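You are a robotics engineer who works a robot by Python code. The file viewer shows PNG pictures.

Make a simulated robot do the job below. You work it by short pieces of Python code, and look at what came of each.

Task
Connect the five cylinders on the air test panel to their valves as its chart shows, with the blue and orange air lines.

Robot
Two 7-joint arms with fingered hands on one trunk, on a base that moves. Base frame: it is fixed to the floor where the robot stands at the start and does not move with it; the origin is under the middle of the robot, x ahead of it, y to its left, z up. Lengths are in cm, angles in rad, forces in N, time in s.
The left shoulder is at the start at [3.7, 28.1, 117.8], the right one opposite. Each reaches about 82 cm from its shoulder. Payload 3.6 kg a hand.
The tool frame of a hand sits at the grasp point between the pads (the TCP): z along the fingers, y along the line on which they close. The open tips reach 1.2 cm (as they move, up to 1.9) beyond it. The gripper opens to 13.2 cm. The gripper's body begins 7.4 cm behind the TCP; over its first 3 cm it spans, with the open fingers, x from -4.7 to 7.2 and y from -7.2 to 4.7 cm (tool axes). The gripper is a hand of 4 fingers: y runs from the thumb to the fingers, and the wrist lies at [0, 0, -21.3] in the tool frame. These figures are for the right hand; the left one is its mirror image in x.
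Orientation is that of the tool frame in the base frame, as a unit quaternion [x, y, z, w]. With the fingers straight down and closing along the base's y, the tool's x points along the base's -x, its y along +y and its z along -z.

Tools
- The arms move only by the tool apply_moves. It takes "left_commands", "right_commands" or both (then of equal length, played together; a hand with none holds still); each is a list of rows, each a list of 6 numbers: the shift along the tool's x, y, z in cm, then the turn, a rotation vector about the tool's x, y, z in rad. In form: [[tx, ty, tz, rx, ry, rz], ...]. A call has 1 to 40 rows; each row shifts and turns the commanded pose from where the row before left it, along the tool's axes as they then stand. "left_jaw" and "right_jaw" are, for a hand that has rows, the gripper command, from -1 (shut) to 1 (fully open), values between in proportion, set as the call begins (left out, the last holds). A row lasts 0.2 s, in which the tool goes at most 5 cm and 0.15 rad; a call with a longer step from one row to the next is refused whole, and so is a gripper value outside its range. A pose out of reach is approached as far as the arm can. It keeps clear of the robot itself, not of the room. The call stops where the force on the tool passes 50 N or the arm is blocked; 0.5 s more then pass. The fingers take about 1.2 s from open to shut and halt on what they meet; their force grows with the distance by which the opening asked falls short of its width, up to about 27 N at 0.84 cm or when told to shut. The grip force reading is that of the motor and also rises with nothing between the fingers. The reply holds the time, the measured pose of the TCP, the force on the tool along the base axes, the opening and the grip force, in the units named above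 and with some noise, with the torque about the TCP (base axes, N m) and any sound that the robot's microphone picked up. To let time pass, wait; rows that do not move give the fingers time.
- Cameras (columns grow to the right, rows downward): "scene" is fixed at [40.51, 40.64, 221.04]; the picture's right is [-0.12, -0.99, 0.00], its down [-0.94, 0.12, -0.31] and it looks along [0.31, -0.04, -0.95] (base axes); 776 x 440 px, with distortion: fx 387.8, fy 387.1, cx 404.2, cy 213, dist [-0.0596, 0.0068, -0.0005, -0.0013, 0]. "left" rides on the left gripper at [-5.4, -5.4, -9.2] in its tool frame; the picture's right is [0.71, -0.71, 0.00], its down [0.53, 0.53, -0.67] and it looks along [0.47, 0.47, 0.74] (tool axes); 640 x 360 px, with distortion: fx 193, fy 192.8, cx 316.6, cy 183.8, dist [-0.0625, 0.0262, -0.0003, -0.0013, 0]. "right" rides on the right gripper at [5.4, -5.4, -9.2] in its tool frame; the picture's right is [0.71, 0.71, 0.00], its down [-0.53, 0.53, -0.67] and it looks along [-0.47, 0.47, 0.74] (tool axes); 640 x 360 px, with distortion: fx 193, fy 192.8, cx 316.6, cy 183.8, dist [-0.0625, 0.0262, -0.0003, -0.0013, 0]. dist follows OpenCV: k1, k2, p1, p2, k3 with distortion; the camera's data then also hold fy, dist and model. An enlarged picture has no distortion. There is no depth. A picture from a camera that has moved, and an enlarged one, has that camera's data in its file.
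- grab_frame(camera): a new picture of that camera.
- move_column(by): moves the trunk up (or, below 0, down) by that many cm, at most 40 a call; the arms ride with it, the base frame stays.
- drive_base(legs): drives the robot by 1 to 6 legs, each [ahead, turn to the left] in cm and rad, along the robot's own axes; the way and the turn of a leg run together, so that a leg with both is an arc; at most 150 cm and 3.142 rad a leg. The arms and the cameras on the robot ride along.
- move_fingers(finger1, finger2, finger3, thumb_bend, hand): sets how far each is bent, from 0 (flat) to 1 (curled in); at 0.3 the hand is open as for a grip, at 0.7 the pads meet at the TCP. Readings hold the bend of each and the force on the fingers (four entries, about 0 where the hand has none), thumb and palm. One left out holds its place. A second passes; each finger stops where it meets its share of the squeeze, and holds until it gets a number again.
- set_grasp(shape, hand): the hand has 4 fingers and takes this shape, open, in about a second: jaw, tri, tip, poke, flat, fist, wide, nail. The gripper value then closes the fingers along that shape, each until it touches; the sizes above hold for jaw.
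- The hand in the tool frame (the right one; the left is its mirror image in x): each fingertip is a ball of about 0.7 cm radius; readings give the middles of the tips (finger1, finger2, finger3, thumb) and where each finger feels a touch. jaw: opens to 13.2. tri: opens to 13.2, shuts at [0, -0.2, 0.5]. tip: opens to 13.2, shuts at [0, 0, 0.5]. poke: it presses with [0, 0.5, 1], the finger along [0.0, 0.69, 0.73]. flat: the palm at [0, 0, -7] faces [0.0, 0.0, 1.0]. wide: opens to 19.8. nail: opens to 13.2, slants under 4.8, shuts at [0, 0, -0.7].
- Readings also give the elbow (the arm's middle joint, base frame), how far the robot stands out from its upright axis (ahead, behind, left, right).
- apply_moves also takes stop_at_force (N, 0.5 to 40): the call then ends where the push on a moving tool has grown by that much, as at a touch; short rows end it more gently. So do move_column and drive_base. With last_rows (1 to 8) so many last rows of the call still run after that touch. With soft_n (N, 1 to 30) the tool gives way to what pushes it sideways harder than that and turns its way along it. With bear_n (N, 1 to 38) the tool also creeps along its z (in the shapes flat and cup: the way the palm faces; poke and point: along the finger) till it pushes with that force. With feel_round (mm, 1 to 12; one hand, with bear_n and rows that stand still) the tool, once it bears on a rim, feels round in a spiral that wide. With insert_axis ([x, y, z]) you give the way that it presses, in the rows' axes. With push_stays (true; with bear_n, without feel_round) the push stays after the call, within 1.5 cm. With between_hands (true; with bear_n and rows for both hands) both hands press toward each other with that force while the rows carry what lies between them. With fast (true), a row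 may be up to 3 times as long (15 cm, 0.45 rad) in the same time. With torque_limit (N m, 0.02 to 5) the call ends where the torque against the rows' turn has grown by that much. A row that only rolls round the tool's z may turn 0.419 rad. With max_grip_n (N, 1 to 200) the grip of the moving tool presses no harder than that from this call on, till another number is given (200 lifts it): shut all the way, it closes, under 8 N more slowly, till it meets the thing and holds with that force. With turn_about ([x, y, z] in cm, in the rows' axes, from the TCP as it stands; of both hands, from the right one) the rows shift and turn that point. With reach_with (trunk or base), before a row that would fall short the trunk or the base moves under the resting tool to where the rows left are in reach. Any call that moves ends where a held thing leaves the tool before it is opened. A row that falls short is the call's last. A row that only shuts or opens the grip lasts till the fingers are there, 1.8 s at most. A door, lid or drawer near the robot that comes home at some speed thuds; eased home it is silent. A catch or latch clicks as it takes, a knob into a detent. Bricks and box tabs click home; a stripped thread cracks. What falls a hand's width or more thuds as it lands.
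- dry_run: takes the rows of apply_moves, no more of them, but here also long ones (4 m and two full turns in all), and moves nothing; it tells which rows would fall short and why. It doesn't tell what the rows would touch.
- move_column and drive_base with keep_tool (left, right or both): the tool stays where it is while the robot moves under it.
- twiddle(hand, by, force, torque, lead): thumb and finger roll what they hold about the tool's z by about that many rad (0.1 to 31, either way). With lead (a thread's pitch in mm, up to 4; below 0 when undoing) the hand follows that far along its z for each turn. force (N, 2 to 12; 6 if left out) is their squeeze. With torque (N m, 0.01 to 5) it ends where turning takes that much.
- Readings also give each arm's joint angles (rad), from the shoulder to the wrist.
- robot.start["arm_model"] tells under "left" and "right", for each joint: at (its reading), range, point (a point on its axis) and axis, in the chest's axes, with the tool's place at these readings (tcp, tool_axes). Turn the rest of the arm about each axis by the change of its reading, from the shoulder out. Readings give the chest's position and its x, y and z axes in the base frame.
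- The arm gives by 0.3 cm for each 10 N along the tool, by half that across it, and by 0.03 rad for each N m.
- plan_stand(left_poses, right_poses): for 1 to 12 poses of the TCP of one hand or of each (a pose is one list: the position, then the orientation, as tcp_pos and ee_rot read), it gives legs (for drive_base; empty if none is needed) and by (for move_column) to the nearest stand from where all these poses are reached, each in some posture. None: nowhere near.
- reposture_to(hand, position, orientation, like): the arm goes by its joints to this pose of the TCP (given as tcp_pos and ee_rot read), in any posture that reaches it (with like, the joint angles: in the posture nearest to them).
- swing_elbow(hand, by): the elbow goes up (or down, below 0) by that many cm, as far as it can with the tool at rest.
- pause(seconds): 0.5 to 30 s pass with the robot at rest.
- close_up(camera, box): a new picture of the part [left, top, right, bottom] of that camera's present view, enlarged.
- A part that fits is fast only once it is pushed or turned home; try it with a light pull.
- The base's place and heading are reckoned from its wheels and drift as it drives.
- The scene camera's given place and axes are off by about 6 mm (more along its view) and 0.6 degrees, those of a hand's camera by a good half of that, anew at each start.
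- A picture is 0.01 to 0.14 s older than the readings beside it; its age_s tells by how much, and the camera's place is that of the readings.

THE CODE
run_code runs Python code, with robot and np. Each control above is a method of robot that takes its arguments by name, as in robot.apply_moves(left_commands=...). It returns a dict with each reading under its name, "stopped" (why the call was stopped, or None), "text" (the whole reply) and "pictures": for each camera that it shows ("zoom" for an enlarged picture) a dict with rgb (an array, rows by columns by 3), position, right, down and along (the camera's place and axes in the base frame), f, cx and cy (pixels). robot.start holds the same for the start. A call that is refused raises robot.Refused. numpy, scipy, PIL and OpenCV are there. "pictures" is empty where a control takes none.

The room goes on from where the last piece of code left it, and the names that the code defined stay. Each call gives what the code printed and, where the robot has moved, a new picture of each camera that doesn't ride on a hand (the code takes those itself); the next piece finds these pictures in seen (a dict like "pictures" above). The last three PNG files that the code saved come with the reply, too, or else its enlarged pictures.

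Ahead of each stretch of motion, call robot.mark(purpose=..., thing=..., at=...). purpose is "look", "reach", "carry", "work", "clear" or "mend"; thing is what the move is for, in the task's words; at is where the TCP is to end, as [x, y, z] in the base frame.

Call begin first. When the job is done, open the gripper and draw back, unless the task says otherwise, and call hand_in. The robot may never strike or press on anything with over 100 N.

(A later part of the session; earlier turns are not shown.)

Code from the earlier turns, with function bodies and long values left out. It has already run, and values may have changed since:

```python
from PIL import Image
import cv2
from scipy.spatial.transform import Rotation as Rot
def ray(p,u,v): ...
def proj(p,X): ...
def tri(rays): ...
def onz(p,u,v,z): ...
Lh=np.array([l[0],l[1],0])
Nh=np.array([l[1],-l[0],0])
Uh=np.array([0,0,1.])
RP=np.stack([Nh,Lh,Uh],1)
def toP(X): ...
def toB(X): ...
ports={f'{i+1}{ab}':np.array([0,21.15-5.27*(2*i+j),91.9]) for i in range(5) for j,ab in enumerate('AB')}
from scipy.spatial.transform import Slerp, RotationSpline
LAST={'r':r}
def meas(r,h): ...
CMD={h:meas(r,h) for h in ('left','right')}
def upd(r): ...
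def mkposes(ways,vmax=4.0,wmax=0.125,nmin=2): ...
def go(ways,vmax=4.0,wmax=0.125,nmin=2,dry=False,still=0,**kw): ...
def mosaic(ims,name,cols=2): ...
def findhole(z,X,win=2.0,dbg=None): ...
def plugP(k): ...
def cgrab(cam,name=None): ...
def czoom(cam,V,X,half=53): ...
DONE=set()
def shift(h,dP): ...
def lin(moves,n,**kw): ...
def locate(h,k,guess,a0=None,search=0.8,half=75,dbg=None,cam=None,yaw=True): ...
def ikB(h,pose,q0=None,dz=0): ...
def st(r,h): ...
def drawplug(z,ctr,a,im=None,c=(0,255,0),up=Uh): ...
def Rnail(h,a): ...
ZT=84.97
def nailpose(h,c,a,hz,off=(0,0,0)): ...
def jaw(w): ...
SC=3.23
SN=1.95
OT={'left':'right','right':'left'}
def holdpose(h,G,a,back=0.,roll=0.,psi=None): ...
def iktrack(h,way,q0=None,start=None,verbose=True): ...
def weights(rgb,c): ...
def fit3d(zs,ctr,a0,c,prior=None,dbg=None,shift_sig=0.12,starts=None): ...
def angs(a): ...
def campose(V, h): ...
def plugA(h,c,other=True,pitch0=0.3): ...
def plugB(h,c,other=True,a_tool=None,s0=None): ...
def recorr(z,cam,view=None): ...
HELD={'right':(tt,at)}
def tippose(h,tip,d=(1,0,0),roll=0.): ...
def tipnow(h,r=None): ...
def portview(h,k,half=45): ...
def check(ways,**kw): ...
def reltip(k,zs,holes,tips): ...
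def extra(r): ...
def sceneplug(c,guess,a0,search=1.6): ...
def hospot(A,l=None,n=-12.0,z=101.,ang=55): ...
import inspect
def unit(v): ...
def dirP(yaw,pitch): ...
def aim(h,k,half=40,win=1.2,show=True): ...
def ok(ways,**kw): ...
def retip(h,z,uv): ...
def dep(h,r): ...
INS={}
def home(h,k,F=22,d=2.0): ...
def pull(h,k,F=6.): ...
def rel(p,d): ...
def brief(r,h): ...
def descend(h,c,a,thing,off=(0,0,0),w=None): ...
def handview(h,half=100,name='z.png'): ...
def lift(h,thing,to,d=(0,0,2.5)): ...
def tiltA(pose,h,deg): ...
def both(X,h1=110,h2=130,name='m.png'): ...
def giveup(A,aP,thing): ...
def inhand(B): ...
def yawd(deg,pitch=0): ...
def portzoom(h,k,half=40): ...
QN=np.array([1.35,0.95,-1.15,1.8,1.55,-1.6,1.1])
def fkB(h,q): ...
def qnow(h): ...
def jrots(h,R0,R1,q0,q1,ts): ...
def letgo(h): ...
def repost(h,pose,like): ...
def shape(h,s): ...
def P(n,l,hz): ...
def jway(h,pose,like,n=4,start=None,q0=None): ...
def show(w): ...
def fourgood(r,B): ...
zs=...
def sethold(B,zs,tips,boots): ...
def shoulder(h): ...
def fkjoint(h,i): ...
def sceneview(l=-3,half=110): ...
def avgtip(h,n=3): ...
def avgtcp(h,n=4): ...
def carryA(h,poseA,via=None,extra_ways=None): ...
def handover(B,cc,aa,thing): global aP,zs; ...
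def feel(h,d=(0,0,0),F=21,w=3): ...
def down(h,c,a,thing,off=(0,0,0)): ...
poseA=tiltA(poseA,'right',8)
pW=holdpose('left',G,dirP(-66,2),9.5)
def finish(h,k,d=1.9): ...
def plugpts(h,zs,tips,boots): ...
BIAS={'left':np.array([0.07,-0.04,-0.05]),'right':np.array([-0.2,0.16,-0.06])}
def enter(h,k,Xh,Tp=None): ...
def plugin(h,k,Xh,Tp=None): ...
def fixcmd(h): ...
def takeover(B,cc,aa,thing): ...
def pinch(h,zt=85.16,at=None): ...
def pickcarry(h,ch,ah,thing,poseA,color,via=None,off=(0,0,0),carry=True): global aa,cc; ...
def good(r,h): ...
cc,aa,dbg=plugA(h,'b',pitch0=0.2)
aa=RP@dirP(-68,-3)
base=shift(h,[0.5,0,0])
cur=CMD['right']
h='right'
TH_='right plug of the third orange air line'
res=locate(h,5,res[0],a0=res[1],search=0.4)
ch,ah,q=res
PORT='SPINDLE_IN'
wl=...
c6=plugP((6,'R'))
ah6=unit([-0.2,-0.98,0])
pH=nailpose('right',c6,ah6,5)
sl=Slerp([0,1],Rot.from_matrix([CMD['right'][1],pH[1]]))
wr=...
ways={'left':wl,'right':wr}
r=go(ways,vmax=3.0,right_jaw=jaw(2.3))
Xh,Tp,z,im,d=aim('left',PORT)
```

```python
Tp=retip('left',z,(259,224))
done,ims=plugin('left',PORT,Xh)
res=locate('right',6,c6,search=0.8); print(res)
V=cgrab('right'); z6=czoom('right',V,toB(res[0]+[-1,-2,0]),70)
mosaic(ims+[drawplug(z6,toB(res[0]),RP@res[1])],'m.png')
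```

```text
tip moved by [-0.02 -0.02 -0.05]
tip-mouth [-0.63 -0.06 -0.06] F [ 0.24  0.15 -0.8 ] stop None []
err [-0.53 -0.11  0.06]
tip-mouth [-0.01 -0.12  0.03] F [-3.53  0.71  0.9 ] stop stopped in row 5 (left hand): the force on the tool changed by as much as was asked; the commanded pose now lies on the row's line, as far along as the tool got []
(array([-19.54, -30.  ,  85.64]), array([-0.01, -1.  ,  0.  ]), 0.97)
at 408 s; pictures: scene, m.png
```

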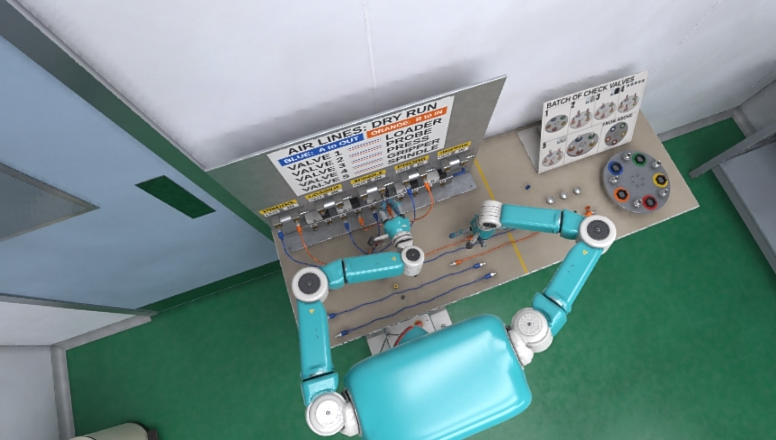

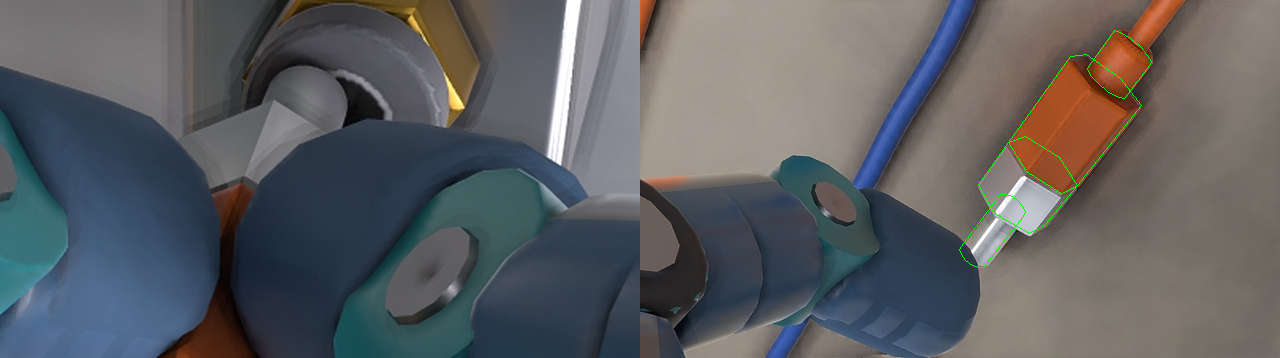

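```python
def aim(h,k,half=40,win=1.2):
    X=toB(ports[k]); Xs=[]
    for i in range(4):
        V=cgrab(h); z=czoom(h,V,X-Nh*0.7,half); Xh,s,rad=findhole(z,X,win=win); Xs.append(toP(Xh))
    p,R=campose(z,h); tt,at=HELD[h]; im=drawplug(z,p+R@(tt-at*SC),R@at)
    an=np.linspace(0,2*np.pi,30); ring=np.array([Xh+Lh*np.cos(t)*0.31+Uh*np.sin(t)*0.31 for t in an]); cv2.polylines(im,[proj(z,ring).astype(np.int32)],True,(255,0,0),1)
    Xm=np.mean(Xs,0); print('hole - nominal',Xm-ports[k],'sd',np.std(Xs,0),'score %.2f'%s,'tip - hole',toP(p+R@tt)-Xm,'model tip px',proj(z,p+R@tt).round())
    return Xm,toP(p+R@tt),z,im,None
BIAS['left'][2]=-0.01; BIAS['right'][2]=-0.04
def retry(h,k,dl,dz):
    robot.mark(purpose='mend',thing='air line plug on the rim of '+k.replace('_',' '),at=[float(x) for x in shift(h,[1.3,dl,dz])[0]])
    f=-(np.array(LAST['r'][h+'_contact_force'])@RP)[0]
    r=lin({h:[-0.05*f-0.05,dl,dz]},2); dep(h,r)
    r=lin({h:[1.2,0,0]},4,stop_at_force=9); T=dep(h,r); ims=[portzoom(h,k,30)['rgb']]; done=False
    if T[0]>0.5:
        robot.mark(purpose='work',thing='push the air line plug into '+k.replace('_',' '),at=[float(x) for x in shift(h,[0.7,0,0])[0]])
        done=finish(h,k,d=1.55); ims.append(portzoom(h,k)['rgb'])
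    return done,ims
done,ims=retry('left',PORT,-0.11,0.23); mosaic(ims,'m.png')
nut=res[0]+res[1]*(SC-SN)
for uv in [(905,100),(872,165),(790,340)]: print(toP(onz(z6,uv[0]-640,uv[1],ZT+0.22))-nut)
```

```text
tip-mouth [-0.1  -0.16  0.17] F [ 0.16 -0.65 -0.3 ] stop None []
tip-mouth [ 0.56 -0.24  0.16] F [-7.5   1.32 -0.1 ] stop None []
tip-mouth [ 1.35 -0.19  0.16] F [-23.04   3.77   0.1 ] stop None ['heard: snap']
tip-mouth [1.12 0.05 0.3 ] F [ 6.58 -0.39 -1.1 ] stop None []
DONE ['2A', '2B', '3A', '3B', 'PRESS_IN', 'PRESS_OUT', 'PROBE_IN', 'PROBE_OUT', 'SPINDLE_IN']
[-2.51 -0.13 -0.45]
[-2.42 -1.54 -0.45]
[-2.   -6.19 -0.45]
at 413 s; pictures: scene, m.png
```

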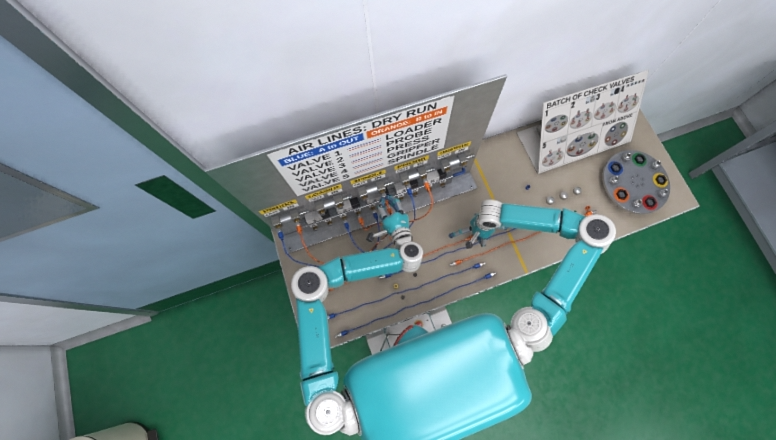

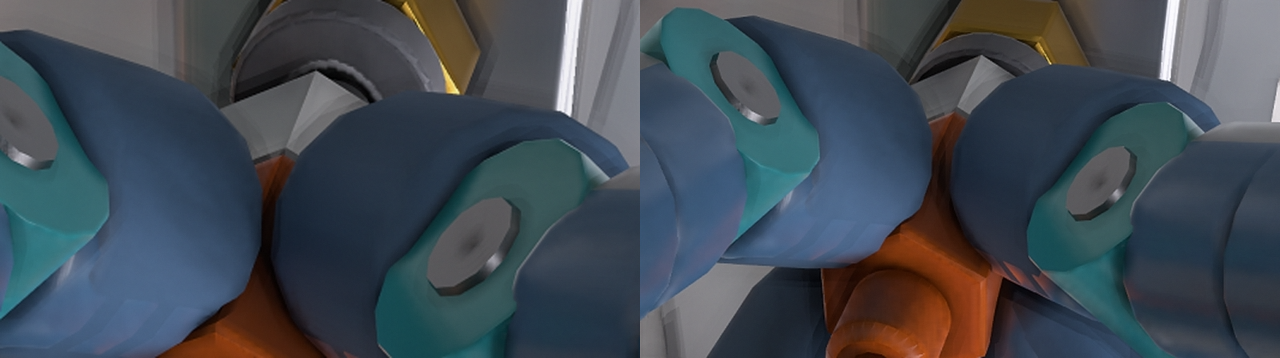

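```python
h='left'; base=shift(h,[0.4,0,0]); sl=Slerp([0,1],Rot.from_matrix([base[1],pW[1]]))
wl=[rel(base,[-2.6,0,1.4]),(toB([-10.5,-3.5,109.5]),sl(0.2).as_matrix()),(toB([-17.5,-3.5,109]),sl(0.6).as_matrix()),pW]
iktrack(h,wl); cur=CMD['right']; ah=ah6; ch=nut-ah*(SC-SN)
wr=[cur,nailpose('right',ch,ah,4.0),nailpose('right',ch,ah,3.0),nailpose('right',ch,ah,1.8)]
ways={'left':wl,'right':wr}; ok(ways,vmax=3.0)
robot.mark(purpose='clear',thing='orange air line plug in SPINDLE IN',at=[float(x) for x in pW[0]])
r=letgo(h); brief(r,h)
r=go(ways,vmax=3.0); brief(r,'left'); brief(r,'right'); fixcmd('left')
h='right'; TH_='right plug of the fourth orange air line'
res=locate(h,6,res[0],a0=res[1],search=0.4); print(res); nut=res[0]+res[1]*(SC-SN); ch=nut-ah*(SC-SN)
if res[2]>0.88: pickcarry(h,ch,ah,TH_,poseA,'o',via=[[-19.5,-29.5,93],[-20,-20,100]],off=(0.05,-0.05,0))
```

```text
left err 0.00 min|q6| 1.76 [ 1.58  0.23 -1.41  1.72  0.25 -1.76 -0.59] elbow [-22.5   23.87 116.13]
left err 0.00 min|q6| 1.72 [ 1.6   0.39 -1.36  2.05  0.29 -1.72 -0.65] elbow [-22.1   28.41 118.37]
left err 0.00 min|q6| 1.33 [ 1.55  0.64 -1.37  2.37  0.27 -1.33 -0.76] elbow [-23.03  36.12 118.98]
left err 0.00 min|q6| 0.78 [ 1.5   0.82 -1.44  2.46  0.24 -0.78 -0.91] elbow [-25.03  41.81 119.03]
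left TCP [ -2.66  -4.21 104.8 ] F [-0.9  0.1  0.7] ff [0.0, 0.0, 0.0, 0.0, 0.0, 0.0] tips [-0.05  2.44  0.51] [-0.05 -2.45  0.52] side -2.47 2.33 [] 
left TCP [-24.44  -3.83 106.75] F [0.23 0.56 0.6 ] ff [0.1, 0.1, 0.1, 0.1, 0.0, 0.0] tips [-0.02  2.62  0.43] [ 0.05 -2.61  0.53] side -2.63 2.55 [] 
right TCP [-19.26 -31.32  86.7 ] F [-0.85 -0.11  0.1 ] ff [0.1, 0.0, 0.0, 0.1, 0.1, 0.0] tips [ 0.01  1.74 -0.7 ] [-0.04 -1.8  -0.62] side 9.6 -9.57 [] 
left cmd offset [0.12 0.01 0.08]
(array([-19.52, -30.16,  85.64]), array([-0.01, -1.  ,  0.  ]), 0.96)
right TCP [-19.26 -31.62  85.36] F [0.34 0.13 0.8 ] ff [0.0, 0.0, 0.0, 0.1, 0.1, 0.0] tips [ 0.01  1.74 -0.7 ] [-0.04 -1.8  -0.62] side 9.6 -9.57 [] 
tcp [-19.07 -31.66  85.37] move [-0.42  0.17 -0.21]
right TCP [-19.7  -31.4   85.28] F [-1.12  0.46  4.  ] ff [1.9, 3.2, 0.0, 0.1, 2.9, 0.1] tips [ 0.    1.13 -0.68] [ 0.01 -1.09 -0.73] side 8.63 -9.19 [] 
[[8.68, 0.01, 0.3], [-0.24, 0.77, -0.49], None, [-0.01, -0.68, -0.44]]
at 420 s; pictures: scene, m.png
```

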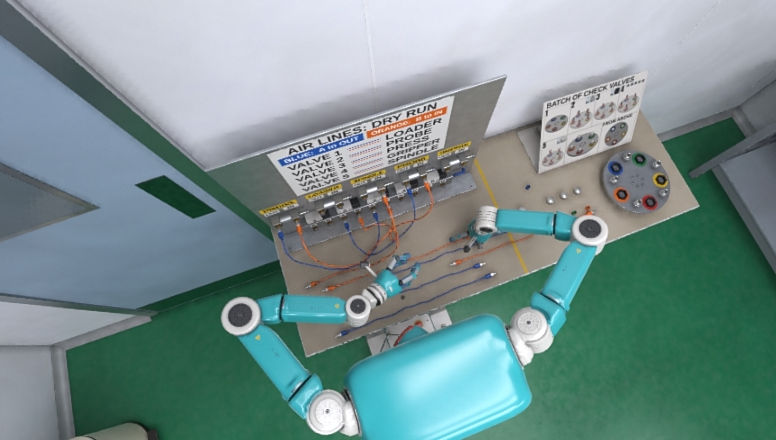

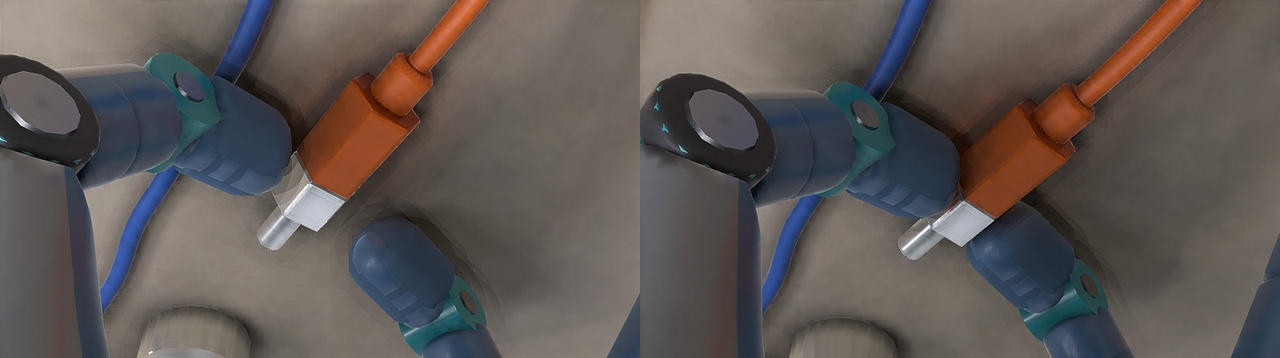

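```python
def good(r,h):
    t=np.array(r[h+'_fingertips']); f=r[h+'_finger forces']; return t[1,1]-t[3,1]>1.8 and f[1]>2.6 and f[4]>2.6
r=lift(h,TH_,poseA); ims=[handview(h,name=None)['rgb']]
if good(r,h):
    fixcmd(h); r=carryA(h,poseA,via=[[-19.5,-29.5,93],[-20,-20,100]]); cc,aa,dbg=plugA(h,'o',pitch0=0.2); ims=dbg+[cgrab(OT[h])['rgb'],sceneview()]
mosaic(ims,'m.png')
```

```text
right TCP [-19.54 -31.21  87.73] F [0.28 0.34 0.3 ] ff [0.1, 3.5, 0.1, 0.1, 3.5, 0.0] tips [ 0.    1.13 -0.68] [ 0.01 -1.09 -0.73] side 8.03 -8.28 [] 
[None, [-0.14, 0.73, -0.34], None, [0.15, -0.65, -0.43]]
right cmd offset [ 0.25 -0.21  0.11]
right TCP [-19.93 -13.71 102.89] F [-0.29  0.07  0.3 ] ff [0.0, 3.7, 0.0, 0.1, 3.6, 0.0] tips [ 0.02  1.13 -0.81] [ 0.01 -1.09 -0.73] side 8.03 -8.2 [] 
A-held: centre [-20.51 -12.62 103.43] yaw/pitch [-63.43  -1.05] q 5.46 shift [0.03 0.1 ] pinch at s=1.84
at 425 s; pictures: scene, m.png
```

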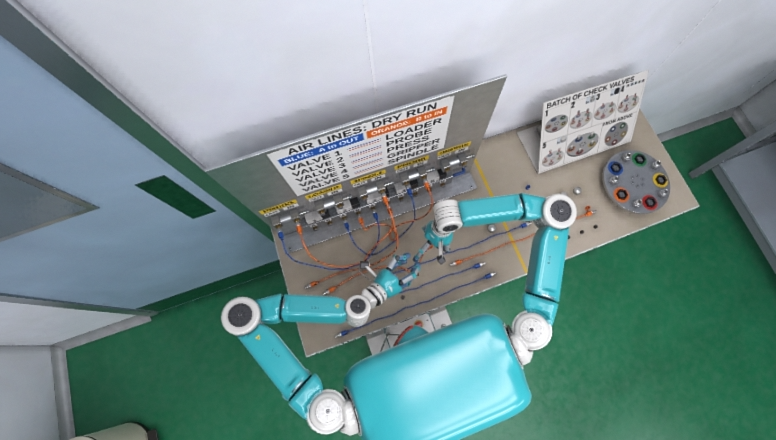

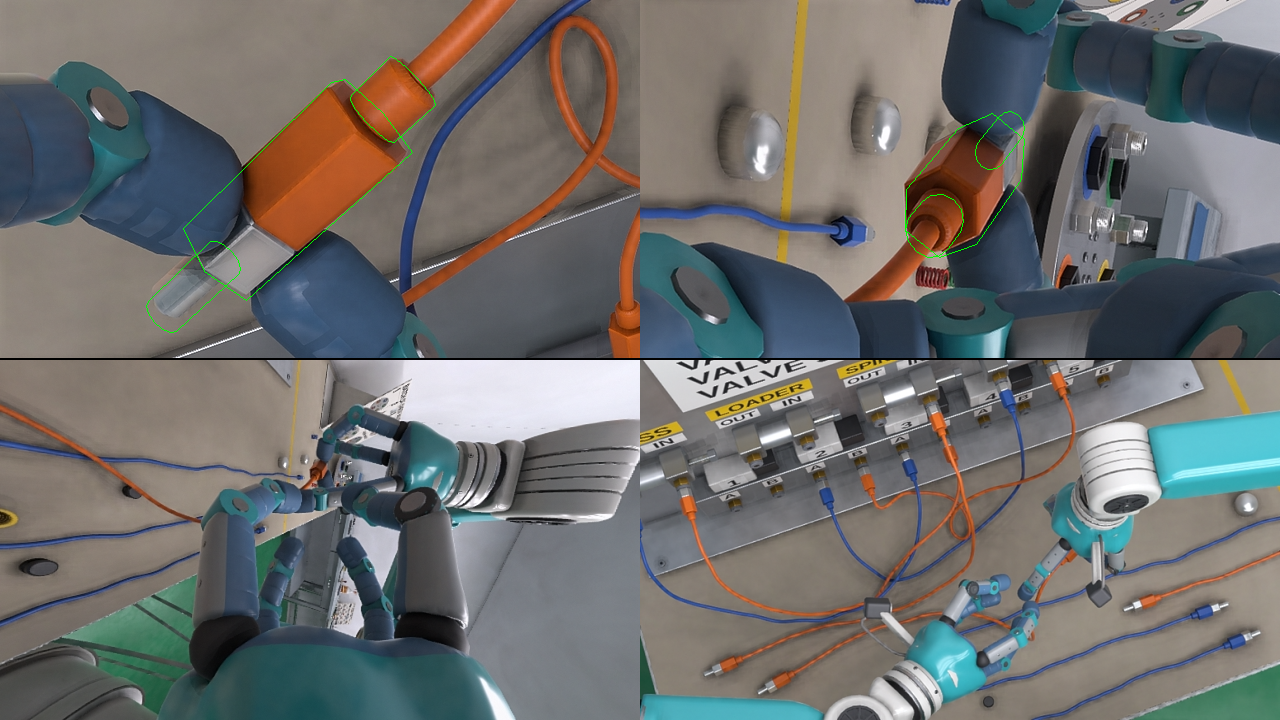

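```python
handover('left',cc,aa,TH_)
```

```text
pre-grasp error [ 0.01 -0.11 -0.12]
left TCP [-20.89 -11.82 103.6 ] F [-0.16 -0.27 -0.1 ] ff [0.0, 0.0, 0.1, 0.1, 0.1, 0.0] tips [-0.04  2.03  0.27] [ 0.   -2.2   0.45] side -2.03 2.02 [] 
right TCP [-19.93 -13.74 102.86] F [-1.03  0.85  0.6 ] ff [0.0, 3.7, 0.0, 0.1, 3.8, 0.1] tips [ 0.02  1.13 -0.81] [ 0.01 -1.09 -0.73] side 8.03 -8.2 [] 
left TCP [-20.88 -11.84 103.62] F [ 0.31 -0.89  0.4 ] ff [13.7, 14.5, 13.7, 0.0, 14.8, 0.0] tips [-0.03  1.12  0.52] [ 0.05 -1.05  0.41] side -1.05 1.1 [] 
right TCP [-19.94 -13.72 102.85] F [-0.65  1.18 -0.8 ] ff [0.0, 3.6, 0.0, 0.0, 3.4, 0.0] tips [ 0.    1.13 -0.69] [ 0.01 -1.09 -0.73] side 8.03 -8.2 [] 
[[-1.05, 0.02, 0.51], [-0.03, 1.12, 0.52], [1.1, -0.04, 0.37], [0.05, -1.05, 0.41]]
left TCP [-20.91 -11.81 103.6 ] F [0.16 0.68 0.4 ] ff [13.9, 14.6, 13.7, 0.0, 14.6, 0.0] tips [-0.03  1.12  0.52] [ 0.05 -1.05  0.41] side -1.07 1.1 [] 
right TCP [-18.07 -17.35 109.84] F [-0.33 -0.54 -0.5 ] ff [0.0, 0.0, 0.0, 0.1, 0.1, 0.0] tips [-0.02  2.01 -0.75] [ 0.01 -1.89 -0.67] side 9.58 -9.17 []
at 431 s; pictures: scene, m.png
```

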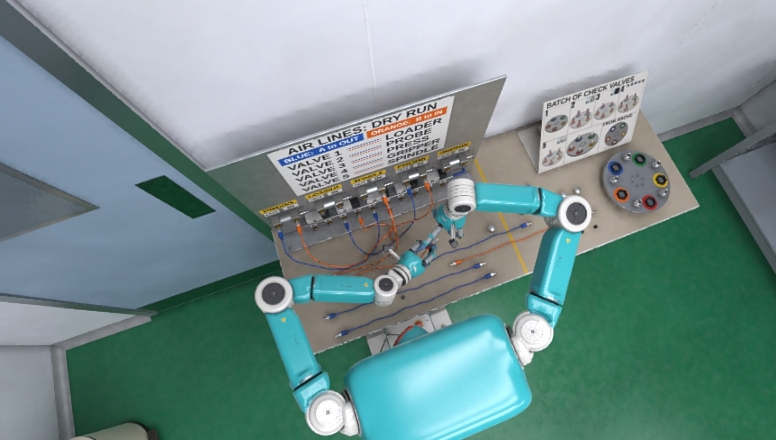

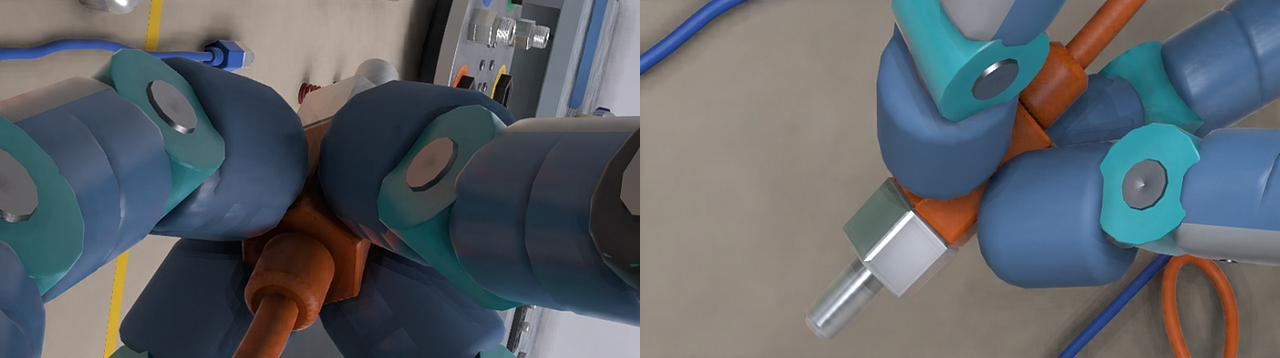

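```python
ims=sethold('left',zs,[(377,80),(179,327)],[(281,303),(430,57)])
PORT='1B'
wl=[tippose('left',[-12,-4,109],yawd(-45,-5)),tippose('left',[-7.5,9,107],yawd(-25,-5)),tippose('left',[-6,14.5,98],yawd(-8,-3)),tippose('left',ports[PORT]+[-4.3,0,0.7],yawd(-1,0)),tippose('left',ports[PORT]+[-2,0,0])]
iktrack('left',wl); ways={'left':wl}; ok(ways,vmax=3.0); ok({'left':wl+[tippose('left',ports[PORT]+[2.5,0,0])]})
robot.mark(purpose='carry',thing='orange air line plug to valve port 1B',at=[float(x) for x in wl[-1][0]])
r=go(ways,vmax=2.8); brief(r,'left')
Xh,Tp,z,im,d=aim('left',PORT)
mosaic([im,cgrab('left')['rgb'],ims[1],sceneview(3)],'m.png')
```

```text
tip [-19.16 -15.27 102.93] yaw/pitch [-62.97  -7.4 ] tool tip [ 0.76 -0.66  3.9 ] a [ 0.19 -0.19  0.96] shift [ 0.11 -0.09 -0.05] res 0.7
left err 0.00 min|q6| 0.86 [ 1.57  0.83 -1.4   2.33  0.35 -1.   -0.83] elbow [-25.04  41.34 121.56]
left err 0.00 min|q6| 1.05 [ 1.46  1.04 -1.42  2.43  0.26 -1.21 -0.72] elbow [-28.65  47.67 120.37]
left err 0.00 min|q6| 1.30 [ 1.23  0.89 -1.54  2.34 -0.07 -1.53 -0.58] elbow [-27.83  45.97 112.31]
left err 0.00 min|q6| 1.57 [ 1.12  0.77 -1.61  2.16 -0.23 -1.6  -0.5 ] elbow [-27.76  43.82 107.76]
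left err 0.00 min|q6| 1.55 [ 1.13  0.75 -1.6   2.07 -0.21 -1.55 -0.48] elbow [-27.43  43.18 107.68]
left TCP [-6.19 16.16 92.04] F [-0.75 -0.14 -0.5 ] ff [13.9, 14.4, 13.8, 0.1, 14.8, 0.0] tips [-0.03  1.12  0.52] [ 0.02 -1.04  0.36] side -1.07 1.1 [] 
hole - nominal [0.   0.09 0.11] sd [0. 0. 0.] score 1.05 tip - hole [-2.2   0.18 -0.1 ] model tip px [288. 226.]
at 435 s; pictures: scene, m.png
```

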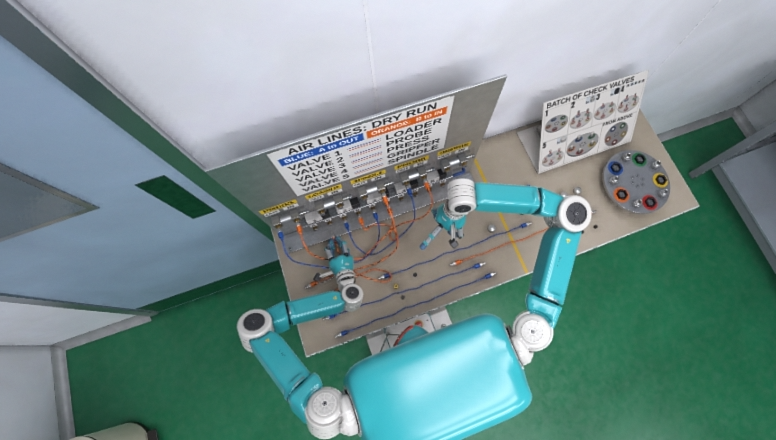

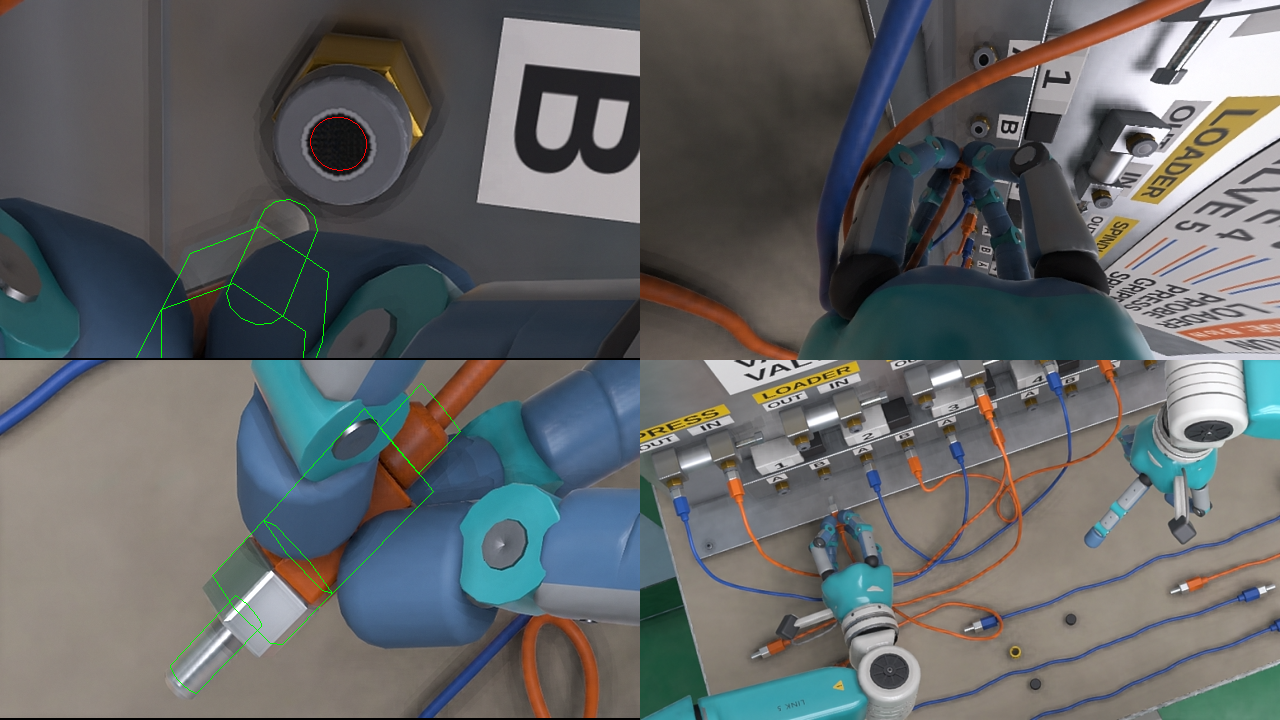

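```python
def rectify(z,X,win,sc=60.):
    N=int(2*win*sc); gx=(np.arange(N)-N/2+.5)/sc; A,B=np.meshgrid(gx,gx); pts=X+A.reshape(-1,1)*(-Lh)+B.reshape(-1,1)*(-Uh)
    uv=proj(z,pts).reshape(N,N,2).astype(np.float32); return cv2.remap(z['rgb'],uv[...,0],uv[...,1],cv2.INTER_LINEAR,borderValue=(128,128,128))
def resight(h,z0,Xh,k):
    z1=portzoom(h,k,40); X=toB(Xh); sc=60; W0=rectify(z0,X,1.5); W1=rectify(z1,X,1.5)
    def feat(W): g=np.log(cv2.GaussianBlur(W.astype(np.float32).mean(2),(0,0),1.2)+10); return g-cv2.GaussianBlur(g,(0,0),8)
    g0,g1=feat(W0),feat(W1); c=90; x0,x1=((c-57,c-12) if h=='left' else (c+12,c+57)); y0,y1=c-52,c+52
    T=g0[y0:y1,x0:x1]; m=27; R_=cv2.matchTemplate(g1[y0-m:y1+m,x0-m:x1+m],T,cv2.TM_CCOEFF_NORMED); i,j=np.unravel_index(R_.argmax(),R_.shape)
    d=np.array([0,-(j-m)/sc,-(i-m)/sc]); p,R=campose(z1,h)
    return d,float(R_.max()),toP(p+R@HELD[h][0]),z1
def enter(h,k,Xh,z0):
    p,R=CMD[h]; tt,at=HELD[h]; Q=Rot.align_vectors([Nh],[R@at])[0].as_matrix(); R2=Q@R; X=Xh+BIAS[h]
    e0=avgtip(h,1)-toP(p+R@tt); off=np.array([-e0[0],-0.4*e0[1],0.07-0.4*e0[2]])
    def at_(dn): return (toB(X+off+[dn,0,0])-R2@tt,R2)
    robot.mark(purpose='work',thing='push the air line plug into '+k.replace('_',' '),at=[float(x) for x in at_(1.35)[0]])
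    INS['off']=np.zeros(3); INS['X']=X
    r=go({h:[at_(-1.1),at_(-0.65)]},vmax=0.7,wmax=0.05); T=dep(h,r)
    d,s,tip,z1=resight(h,z0,Xh,k); INS['z1']=z1
    if s<0.6 or np.abs(d).max()>0.35: print('resight rejected',d,s); d=d*0
    e=tip-(X+d); print('resight',d,'score %.2f'%s,'err',e)
    c=-0.9*e; c[0]=0.25; Rm=CMD[h][1]; rest=1.15-e[0]-0.25
    rows=[[float(x) for x in np.r_[Rm.T@(RP@d_),0,0,0]] for d_ in [c]+[np.array([rest/5,0,0])]*5]
    r=upd(robot.apply_moves(**{h+'_commands':rows},stop_at_force=9)); CMD[h]=meas(r,h) if r['stopped'] else shift(h,c+[rest,0,0])
    return dep(h,r),r
def plugin(h,k,Xh,z0):
    T,r=enter(h,k,Xh,z0); ims=[INS['z1']['rgb'],portzoom(h,k,30)['rgb']]; done=False
    if T[0]>0.42:
        done=finish(h,k,d=1.55); ims=[ims[0],portzoom(h,k)['rgb']]
    return done,ims
exec(inspect.getsource(aim).replace('range(4)','range(1)'))
def avgtcp(h,n=1): return toP(campose(cgrab(h),h)[0])
Tp=retip('left',z,(281,227))
done,ims=plugin('left',PORT,Xh,z); mosaic(ims,'m.png')
```

```text
tip moved by [-0.02 -0.01 -0.06]
tip-mouth [-0.55  0.26  0.07] F [-0.49  0.52 -0.1 ] stop None []
resight [0.   0.05 0.  ] score 0.95 err [-0.61  0.09  0.12]
tip-mouth [ 0.71  0.12 -0.13] F [-8.84  0.39  0.5 ] stop None []
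tip-mouth [ 1.45 -0.08  0.03] F [-24.1    3.19   2.7 ] stop None ['heard: snap']
tip-mouth [ 1.23 -0.01 -0.09] F [ 8.34 -0.79 -1.2 ] stop None []
DONE ['1B', '2A', '2B', '3A', '3B', 'PRESS_IN', 'PRESS_OUT', 'PROBE_IN', 'PROBE_OUT', 'SPINDLE_IN']
at 441 s; pictures: scene, m.png
```

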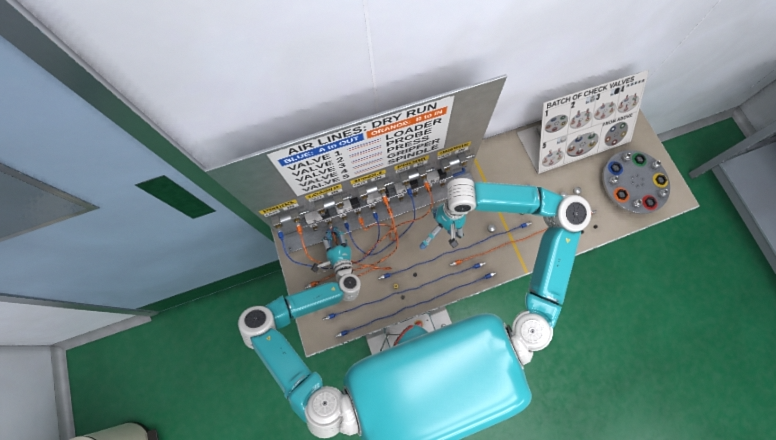

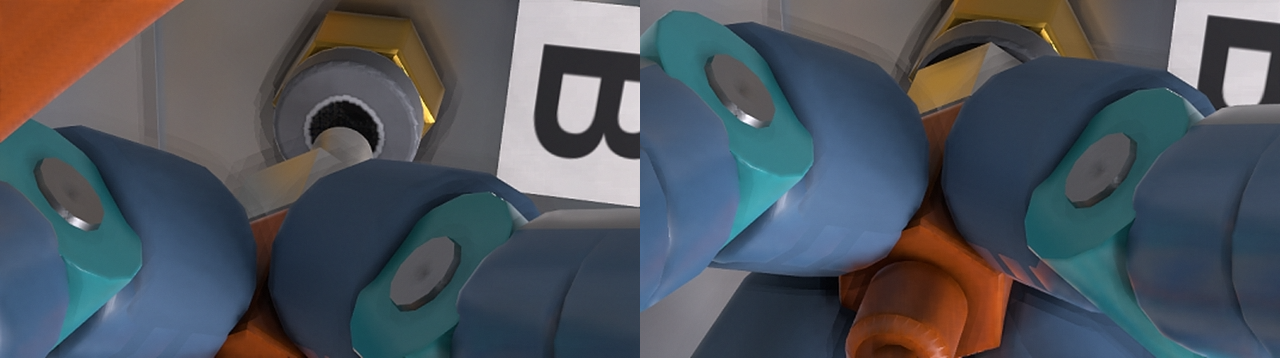

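```python
h='left'; base=shift(h,[0.5,0,0])
pN=(toB([-20.5,23.5,94]),RP@Rnail(h,[-0.2,0.98,0])); q0=qnow(h); q1,e,m,j=ikB(h,pN,q0=QN); print(q0,q1,m)
Rs=jrots(h,base[1],pN[1],q0,q1,[0.08,0.35,0.7])
wl=[rel(base,[-2.6,0,1.0]),(toB([-11,15,96.5]),Rs[0]),(toB([-17,16.5,97]),Rs[1]),(toB([-20.5,21,96]),Rs[2]),pN]
q=iktrack(h,wl); print(check({h:wl}))
```

```text
[ 1.15  0.74 -1.57  1.97 -0.21 -1.46 -0.49] [ 1.52  1.15 -1.52  2.16  1.61 -1.31  1.5 ] 0.35003302502105393
left err 0.00 min|q6| 1.53 [ 1.14  0.75 -1.57  2.06 -0.21 -1.53 -0.5 ] elbow [-27.26  43.05 107.99]
left err 0.00 min|q6| 1.62 [ 1.12  0.74 -1.45  2.3  -0.06 -1.78 -0.45] elbow [-27.23  42.69 107.54]
left err 0.03 min|q6| 1.84 [ 1.16  0.72 -1.25  2.43  0.48 -2.01  0.2 ] elbow [-26.3   41.83 109.05]
left err 0.01 min|q6| 1.99 [ 1.03  0.84 -0.9   2.38  1.04 -1.99  0.94] elbow [-29.13  46.12 108.11]
left err 0.00 min|q6| 1.97 [ 0.85  0.84 -0.64  2.14  1.32 -1.97  1.43] elbow [-32.04  47.82 104.64]
every row is in reach
at 441 s; pictures: scene
```

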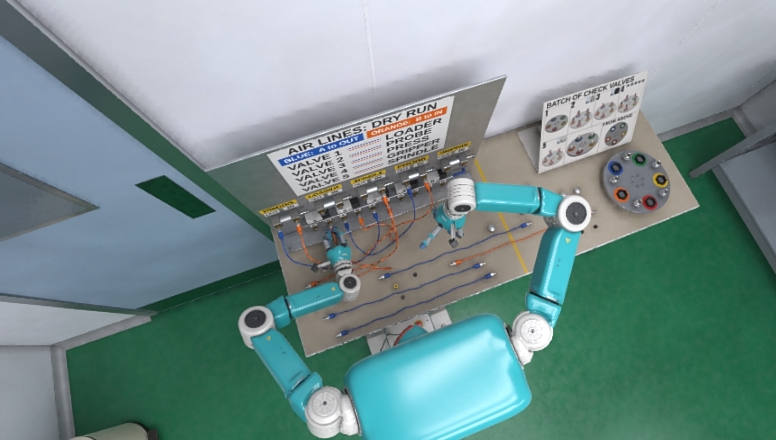

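```python
robot.mark(purpose='clear',thing='orange air line plug in 1B',at=[float(x) for x in pN[0]])
r=letgo(h); brief(r,h)
r=go({h:wl[:4]},vmax=3.0); brief(r,h); print(qnow(h))
if abs(qnow(h)[5])>1.75: r=repost(h,pN,q1)
else: r=go({h:[pN]},vmax=3.0)
mosaic([cgrab('left')['rgb'],sceneview(8)],'m.png')
```

```text
left TCP [-2.66 15.91 92.12] F [ 0.58 -0.13 -0.2 ] ff [0.0, 0.0, 0.0, 0.0, 0.0, 0.0] tips [-0.03  2.42  0.58] [-0.03 -2.31  0.51] side -2.4 2.38 [] 
left TCP [-20.68  21.2   96.03] F [ 0.51 -0.01 -0.4 ] ff [0.1, 0.0, 0.0, 0.0, 0.0, 0.0] tips [-0.02  2.61  0.55] [-0.02 -2.62  0.51] side -2.6 2.53 ['heard: pop, thud'] 
[ 1.33  0.98 -1.24  2.4   1.16 -1.71  1.1 ]
at 449 s; pictures: scene, m.png
```

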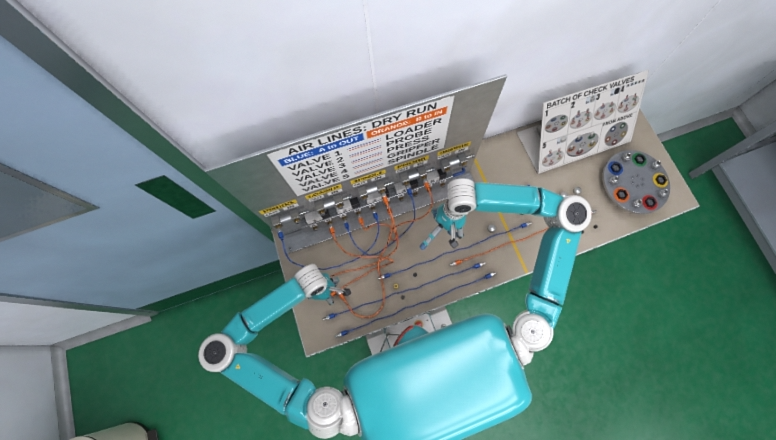

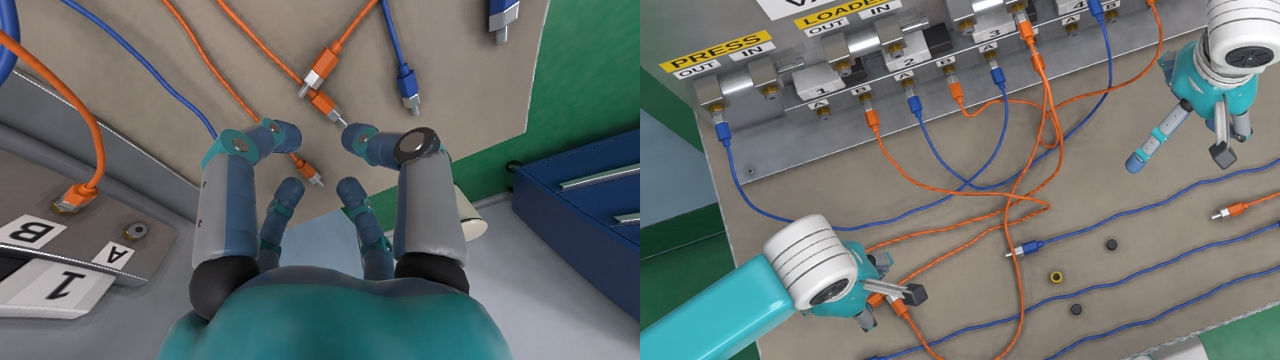

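```python
DONE.discard('PRESS_IN')
S=cgrab('scene'); z=czoom('scene',S,toB([-20,12,86]),95); Image.fromarray(z['rgb']).save('z.png')
V=cgrab('left'); zl=czoom('left',V,toB([-22.5,21.5,85.6]),80); Image.fromarray(zl['rgb']).save('l.png')
Vr=cgrab('right','r.png')
```

```text
at 449 s; pictures: z.png, l.png, r.png
```

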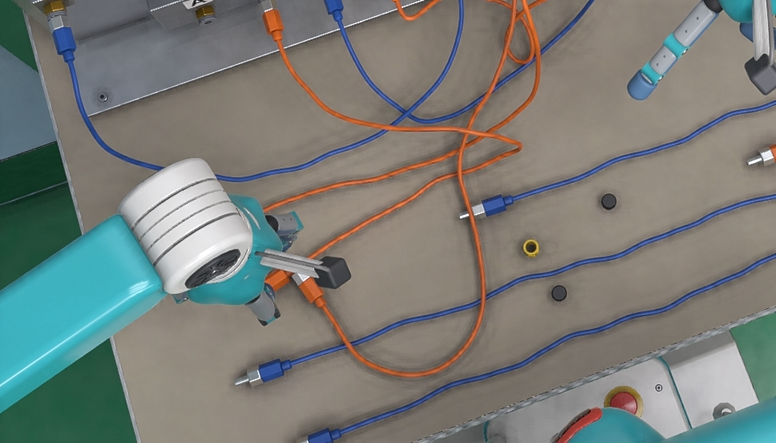

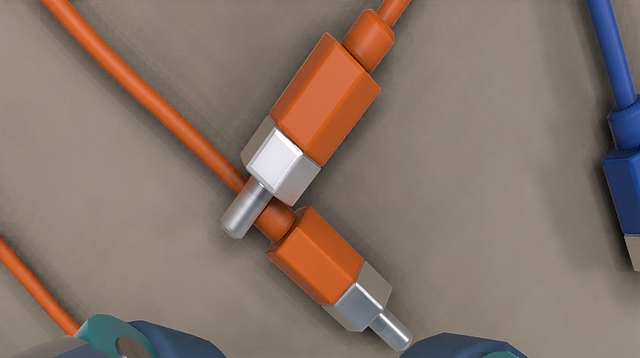

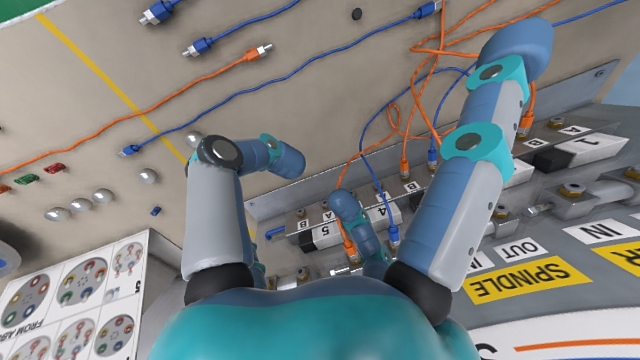

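```python
def P_(z,uv,zz=85.64): return toP(onz(z,*uv,zz))
p3=[P_(zl,uv,zz) for uv,zz in (((234,226),86.1),((381,23),85.62))]; print('P3 tip, boot',p3,np.linalg.norm(p3[0]-p3[1]))
l6=[P_(zl,uv) for uv in ((403,343),(268,214))]; print('L6 tip, boot',l6,np.linalg.norm(l6[0]-l6[1]))
aP3=unit((p3[0]-p3[1])*[1,1,0]); cP3=p3[0]-aP3*SC; aL6=unit(l6[0]-l6[1]); cL6=l6[0]-aL6*SC
print('P3',cP3,aP3,'nut',cP3+aP3*(SC-SN)); print('L6',cL6,aL6)
print(locate('left',5,[-16.5,27.5,85.64],a0=[-0.15,1,0],search=1.2))
for a_ in (aP3,):
    pn=nailpose('right',cP3,a_,0.4); q,e,m,j=ikB('right',pn,q0=np.array([1.7,0,-1.5,0.9,1.7,-1.3,2.0])); print('right pick',e,m,q,np.round(j[3]))
    pn=nailpose('left',cP3,a_,0.4); q,e,m,j=ikB('left',pn,q0=QN); print('left pick',e,m,q,np.round(j[3]))
Hs=dict(HELD)
for kk in ['LOADER_IN','LOADER_OUT','PRESS_IN']:
    for dn in (-4,2.3):
        q,e,m,j=ikB('right',tippose('right',ports[kk]+[dn,0,0]),q0=np.array([1.6,-0.2,-1.5,1.0,0.1,-1.5,-0.6])); print(kk,dn,'err %.2f margin %.2f'%(e,m),np.round(q,2),'elbow',np.round(j[3]))
```

```text
P3 tip, boot [array([-20.49,  21.09,  86.1 ]), array([-25.01,  19.73,  85.62])] 4.746103667809419
L6 tip, boot [array([-22.32,  25.87,  85.64]), array([-21.18,  21.41,  85.64])] 4.604758843416068
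P3 [-23.58  20.16  86.1 ] [0.96 0.29 0.  ] nut [-22.36  20.53  86.1 ]
L6 [-21.52  22.74  85.64] [-0.25  0.97  0.  ]
(array([-15.94,  28.26,  85.64]), array([-0.06,  1.01,  0.  ]), 0.97)
right pick 0.00035185688616899897 0.0968880904113883 [ 1.67 -0.3  -1.54  0.8   1.67 -1.31 -0.45] [-30.  -7. 114.]
left pick 0.0008974478792515404 0.3765939734958308 [ 1.28  0.98 -1.49  2.14  1.34 -1.31  0.17] [-29.  48. 115.]
LOADER_IN -4 err 0.00 margin 0.31 [ 1.87  0.11 -1.73  1.67  0.49 -1.7  -0.21] elbow [-24. -15. 123.]
LOADER_IN 2.3 err 0.00 margin 0.44 [ 1.68  0.14 -1.59  1.48  0.28 -1.57 -0.46] elbow [-23. -18. 118.]
LOADER_OUT -4 err 0.00 margin 0.34 [ 1.81 -0.07 -1.63  1.41  0.43 -1.67 -0.36] elbow [-26. -11. 120.]
LOADER_OUT 2.3 err 0.00 margin 0.34 [ 1.75 -0.06 -1.61  1.19  0.37 -1.48 -0.46] elbow [-26. -12. 118.]
PRESS_IN -4 err 0.00 margin 0.03 [ 1.84 -0.37 -1.59  0.89  0.46 -1.49 -0.48] elbow [-32.  -4. 117.]
PRESS_IN 2.3 err 0.58 margin 0.00 [ 1.78 -0.4  -1.57  0.62  0.41 -1.26 -0.59] elbow [-32.  -4. 116.]
at 449 s; pictures: 1154_zoom.png
```

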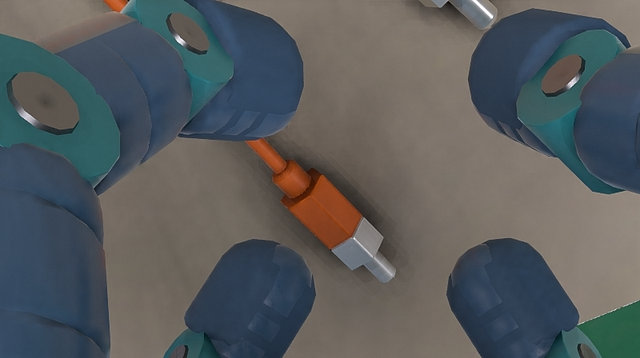

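```python
h='right'; pn=nailpose(h,cP3,aP3,0.4); pnH=nailpose(h,cP3,aP3,12)
sl=Slerp([0,1],Rot.from_matrix([CMD[h][1],pnH[1]]))
wr=[(toB([-22,0,107]),sl(0.5).as_matrix()),pnH,pn]; iktrack(h,wr)
out,rows=mkposes({h:wr}); print(robot.dry_run(right_commands=rows[h][:40])['text'][:700])
V=cgrab('left','l.png'); S=cgrab('scene'); zs_=czoom('scene',S,toB([-12,22,90]),64); Image.fromarray(zs_['rgb']).save('z.png')
```

```text
right err 0.00 min|q6| 1.62 [ 1.72  0.55 -1.15  1.78  1.84 -1.62  0.47] elbow [-22.75 -29.79 124.49]
right err 0.01 min|q6| 1.53 [ 1.81 -0.2  -1.29  0.92  1.65 -1.53 -0.4 ] elbow [-28.21  -7.82 119.29]
right err 0.00 min|q6| 1.36 [ 1.61 -0.31 -1.45  0.8   1.55 -1.36 -0.45] elbow [-29.57  -6.87 112.69]
right hand would fall short: row 11, 12, 13, 17 (row 11: the arm would meet the robot's body; short by 1.1 cm and 0.035 rad; no clear posture reaches the last pose from here; it does with the tool turned by [0.454, 0.262, 0.0] rad about the base axes; with reach_with the robot looks for a place from which the rows are in reach)
right fingertips at the last pose, as now bent (base frame): [[48.7, 55.3, 86.1], [56.1, 61.8, 85.9], [64.9, 64.6, 85.6], [58.0, 58.4, 85.9]]
at 449 s; pictures: scene, l.png, z.png
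```

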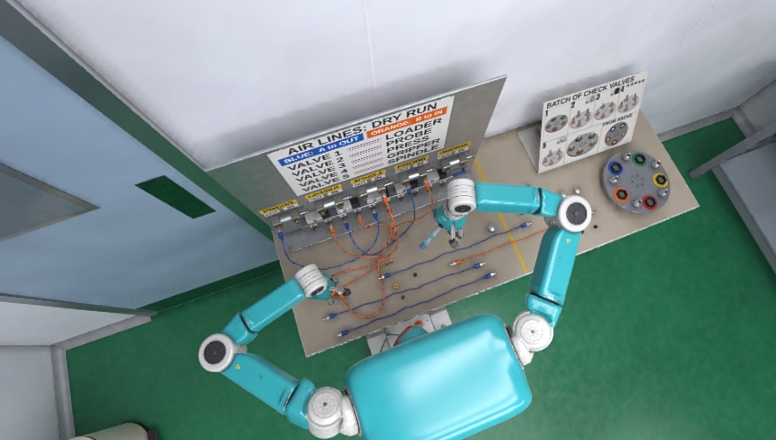

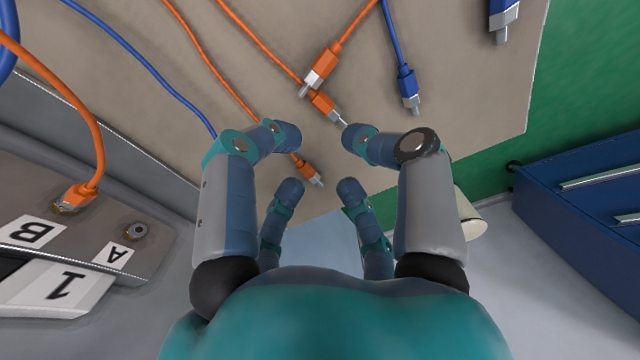

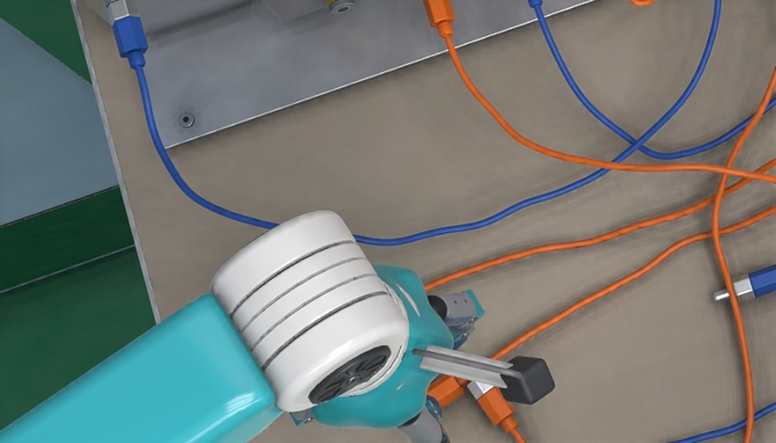

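```python
pL=(toB([-18,44,104]),CMD['left'][1])
wl=[pL,pL,pL]; out,rows=mkposes({'right':wr,'left':wl},vmax=4.8,wmax=0.14)
print(len(rows['right']),robot.dry_run(right_commands=rows['right'][:40],left_commands=rows['left'][:40])['text'][:900])
def curve3d(z1,pl1,z2,pl2):
    pl2=np.array(pl2,float); t=np.r_[0,np.cumsum(np.linalg.norm(np.diff(pl2,axis=0),axis=1))]; tt=np.linspace(0,t[-1],200); D=np.c_[np.interp(tt,t,pl2[:,0]),np.interp(tt,t,pl2[:,1])]
    R2=[ray(z2,*u) for u in D]
    for u in pl1:
        r1=ray(z1,*u); best=min(((tri([r1,r2]),i) for i,r2 in enumerate(R2)),key=lambda x:x[0][1][0]); print(u,toP(best[0][0]),'res %.2f'%best[0][1][0],'idx',best[1])
curve3d(V,[(90,14),(130,52),(165,85),(190,106),(213,133)],zs_,[(640,145),(600,173),(520,205),(450,230),(390,242),(355,239),(280,226),(220,210),(180,183),(155,140)])
print([l for l in LAST['r']['text'].split('\n') if 'stands out' in l])
```

```text
18 right hand would fall short: row 12, 13, 14 (row 12: the arm would meet the robot's body; short by 1.8 cm and 0.052 rad; no clear posture reaches the last pose from here; it does with the tool turned by [0.454, 0.262, 0.0] rad about the base axes; with reach_with the robot looks for a place from which the rows are in reach)
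left fingertips at the last pose, as now bent (base frame): [[56.8, 81.4, 103.5], [58.0, 84.9, 103.5], [54.6, 86.1, 103.5], [53.3, 82.7, 103.5]]
right fingertips at the last pose, as now bent (base frame): [[48.7, 55.4, 86.1], [56.0, 61.9, 85.9], [64.9, 64.6, 85.6], [58.0, 58.5, 85.9]]
(90, 14) [-13.26  10.22  88.14] res 0.00 idx 18
(130, 52) [-13.41  12.24  88.5 ] res 0.03 idx 31
(165, 85) [-13.65  14.65  88.96] res 0.02 idx 47
(190, 106) [-13.62  16.5   88.75] res 0.04 idx 59
(213, 133) [-13.78  18.79  89.49] res 0.03 idx 74
['stands out: [46.1, 25.9, 55.8, 53.0]']
at 449 s; pictures: scene
```

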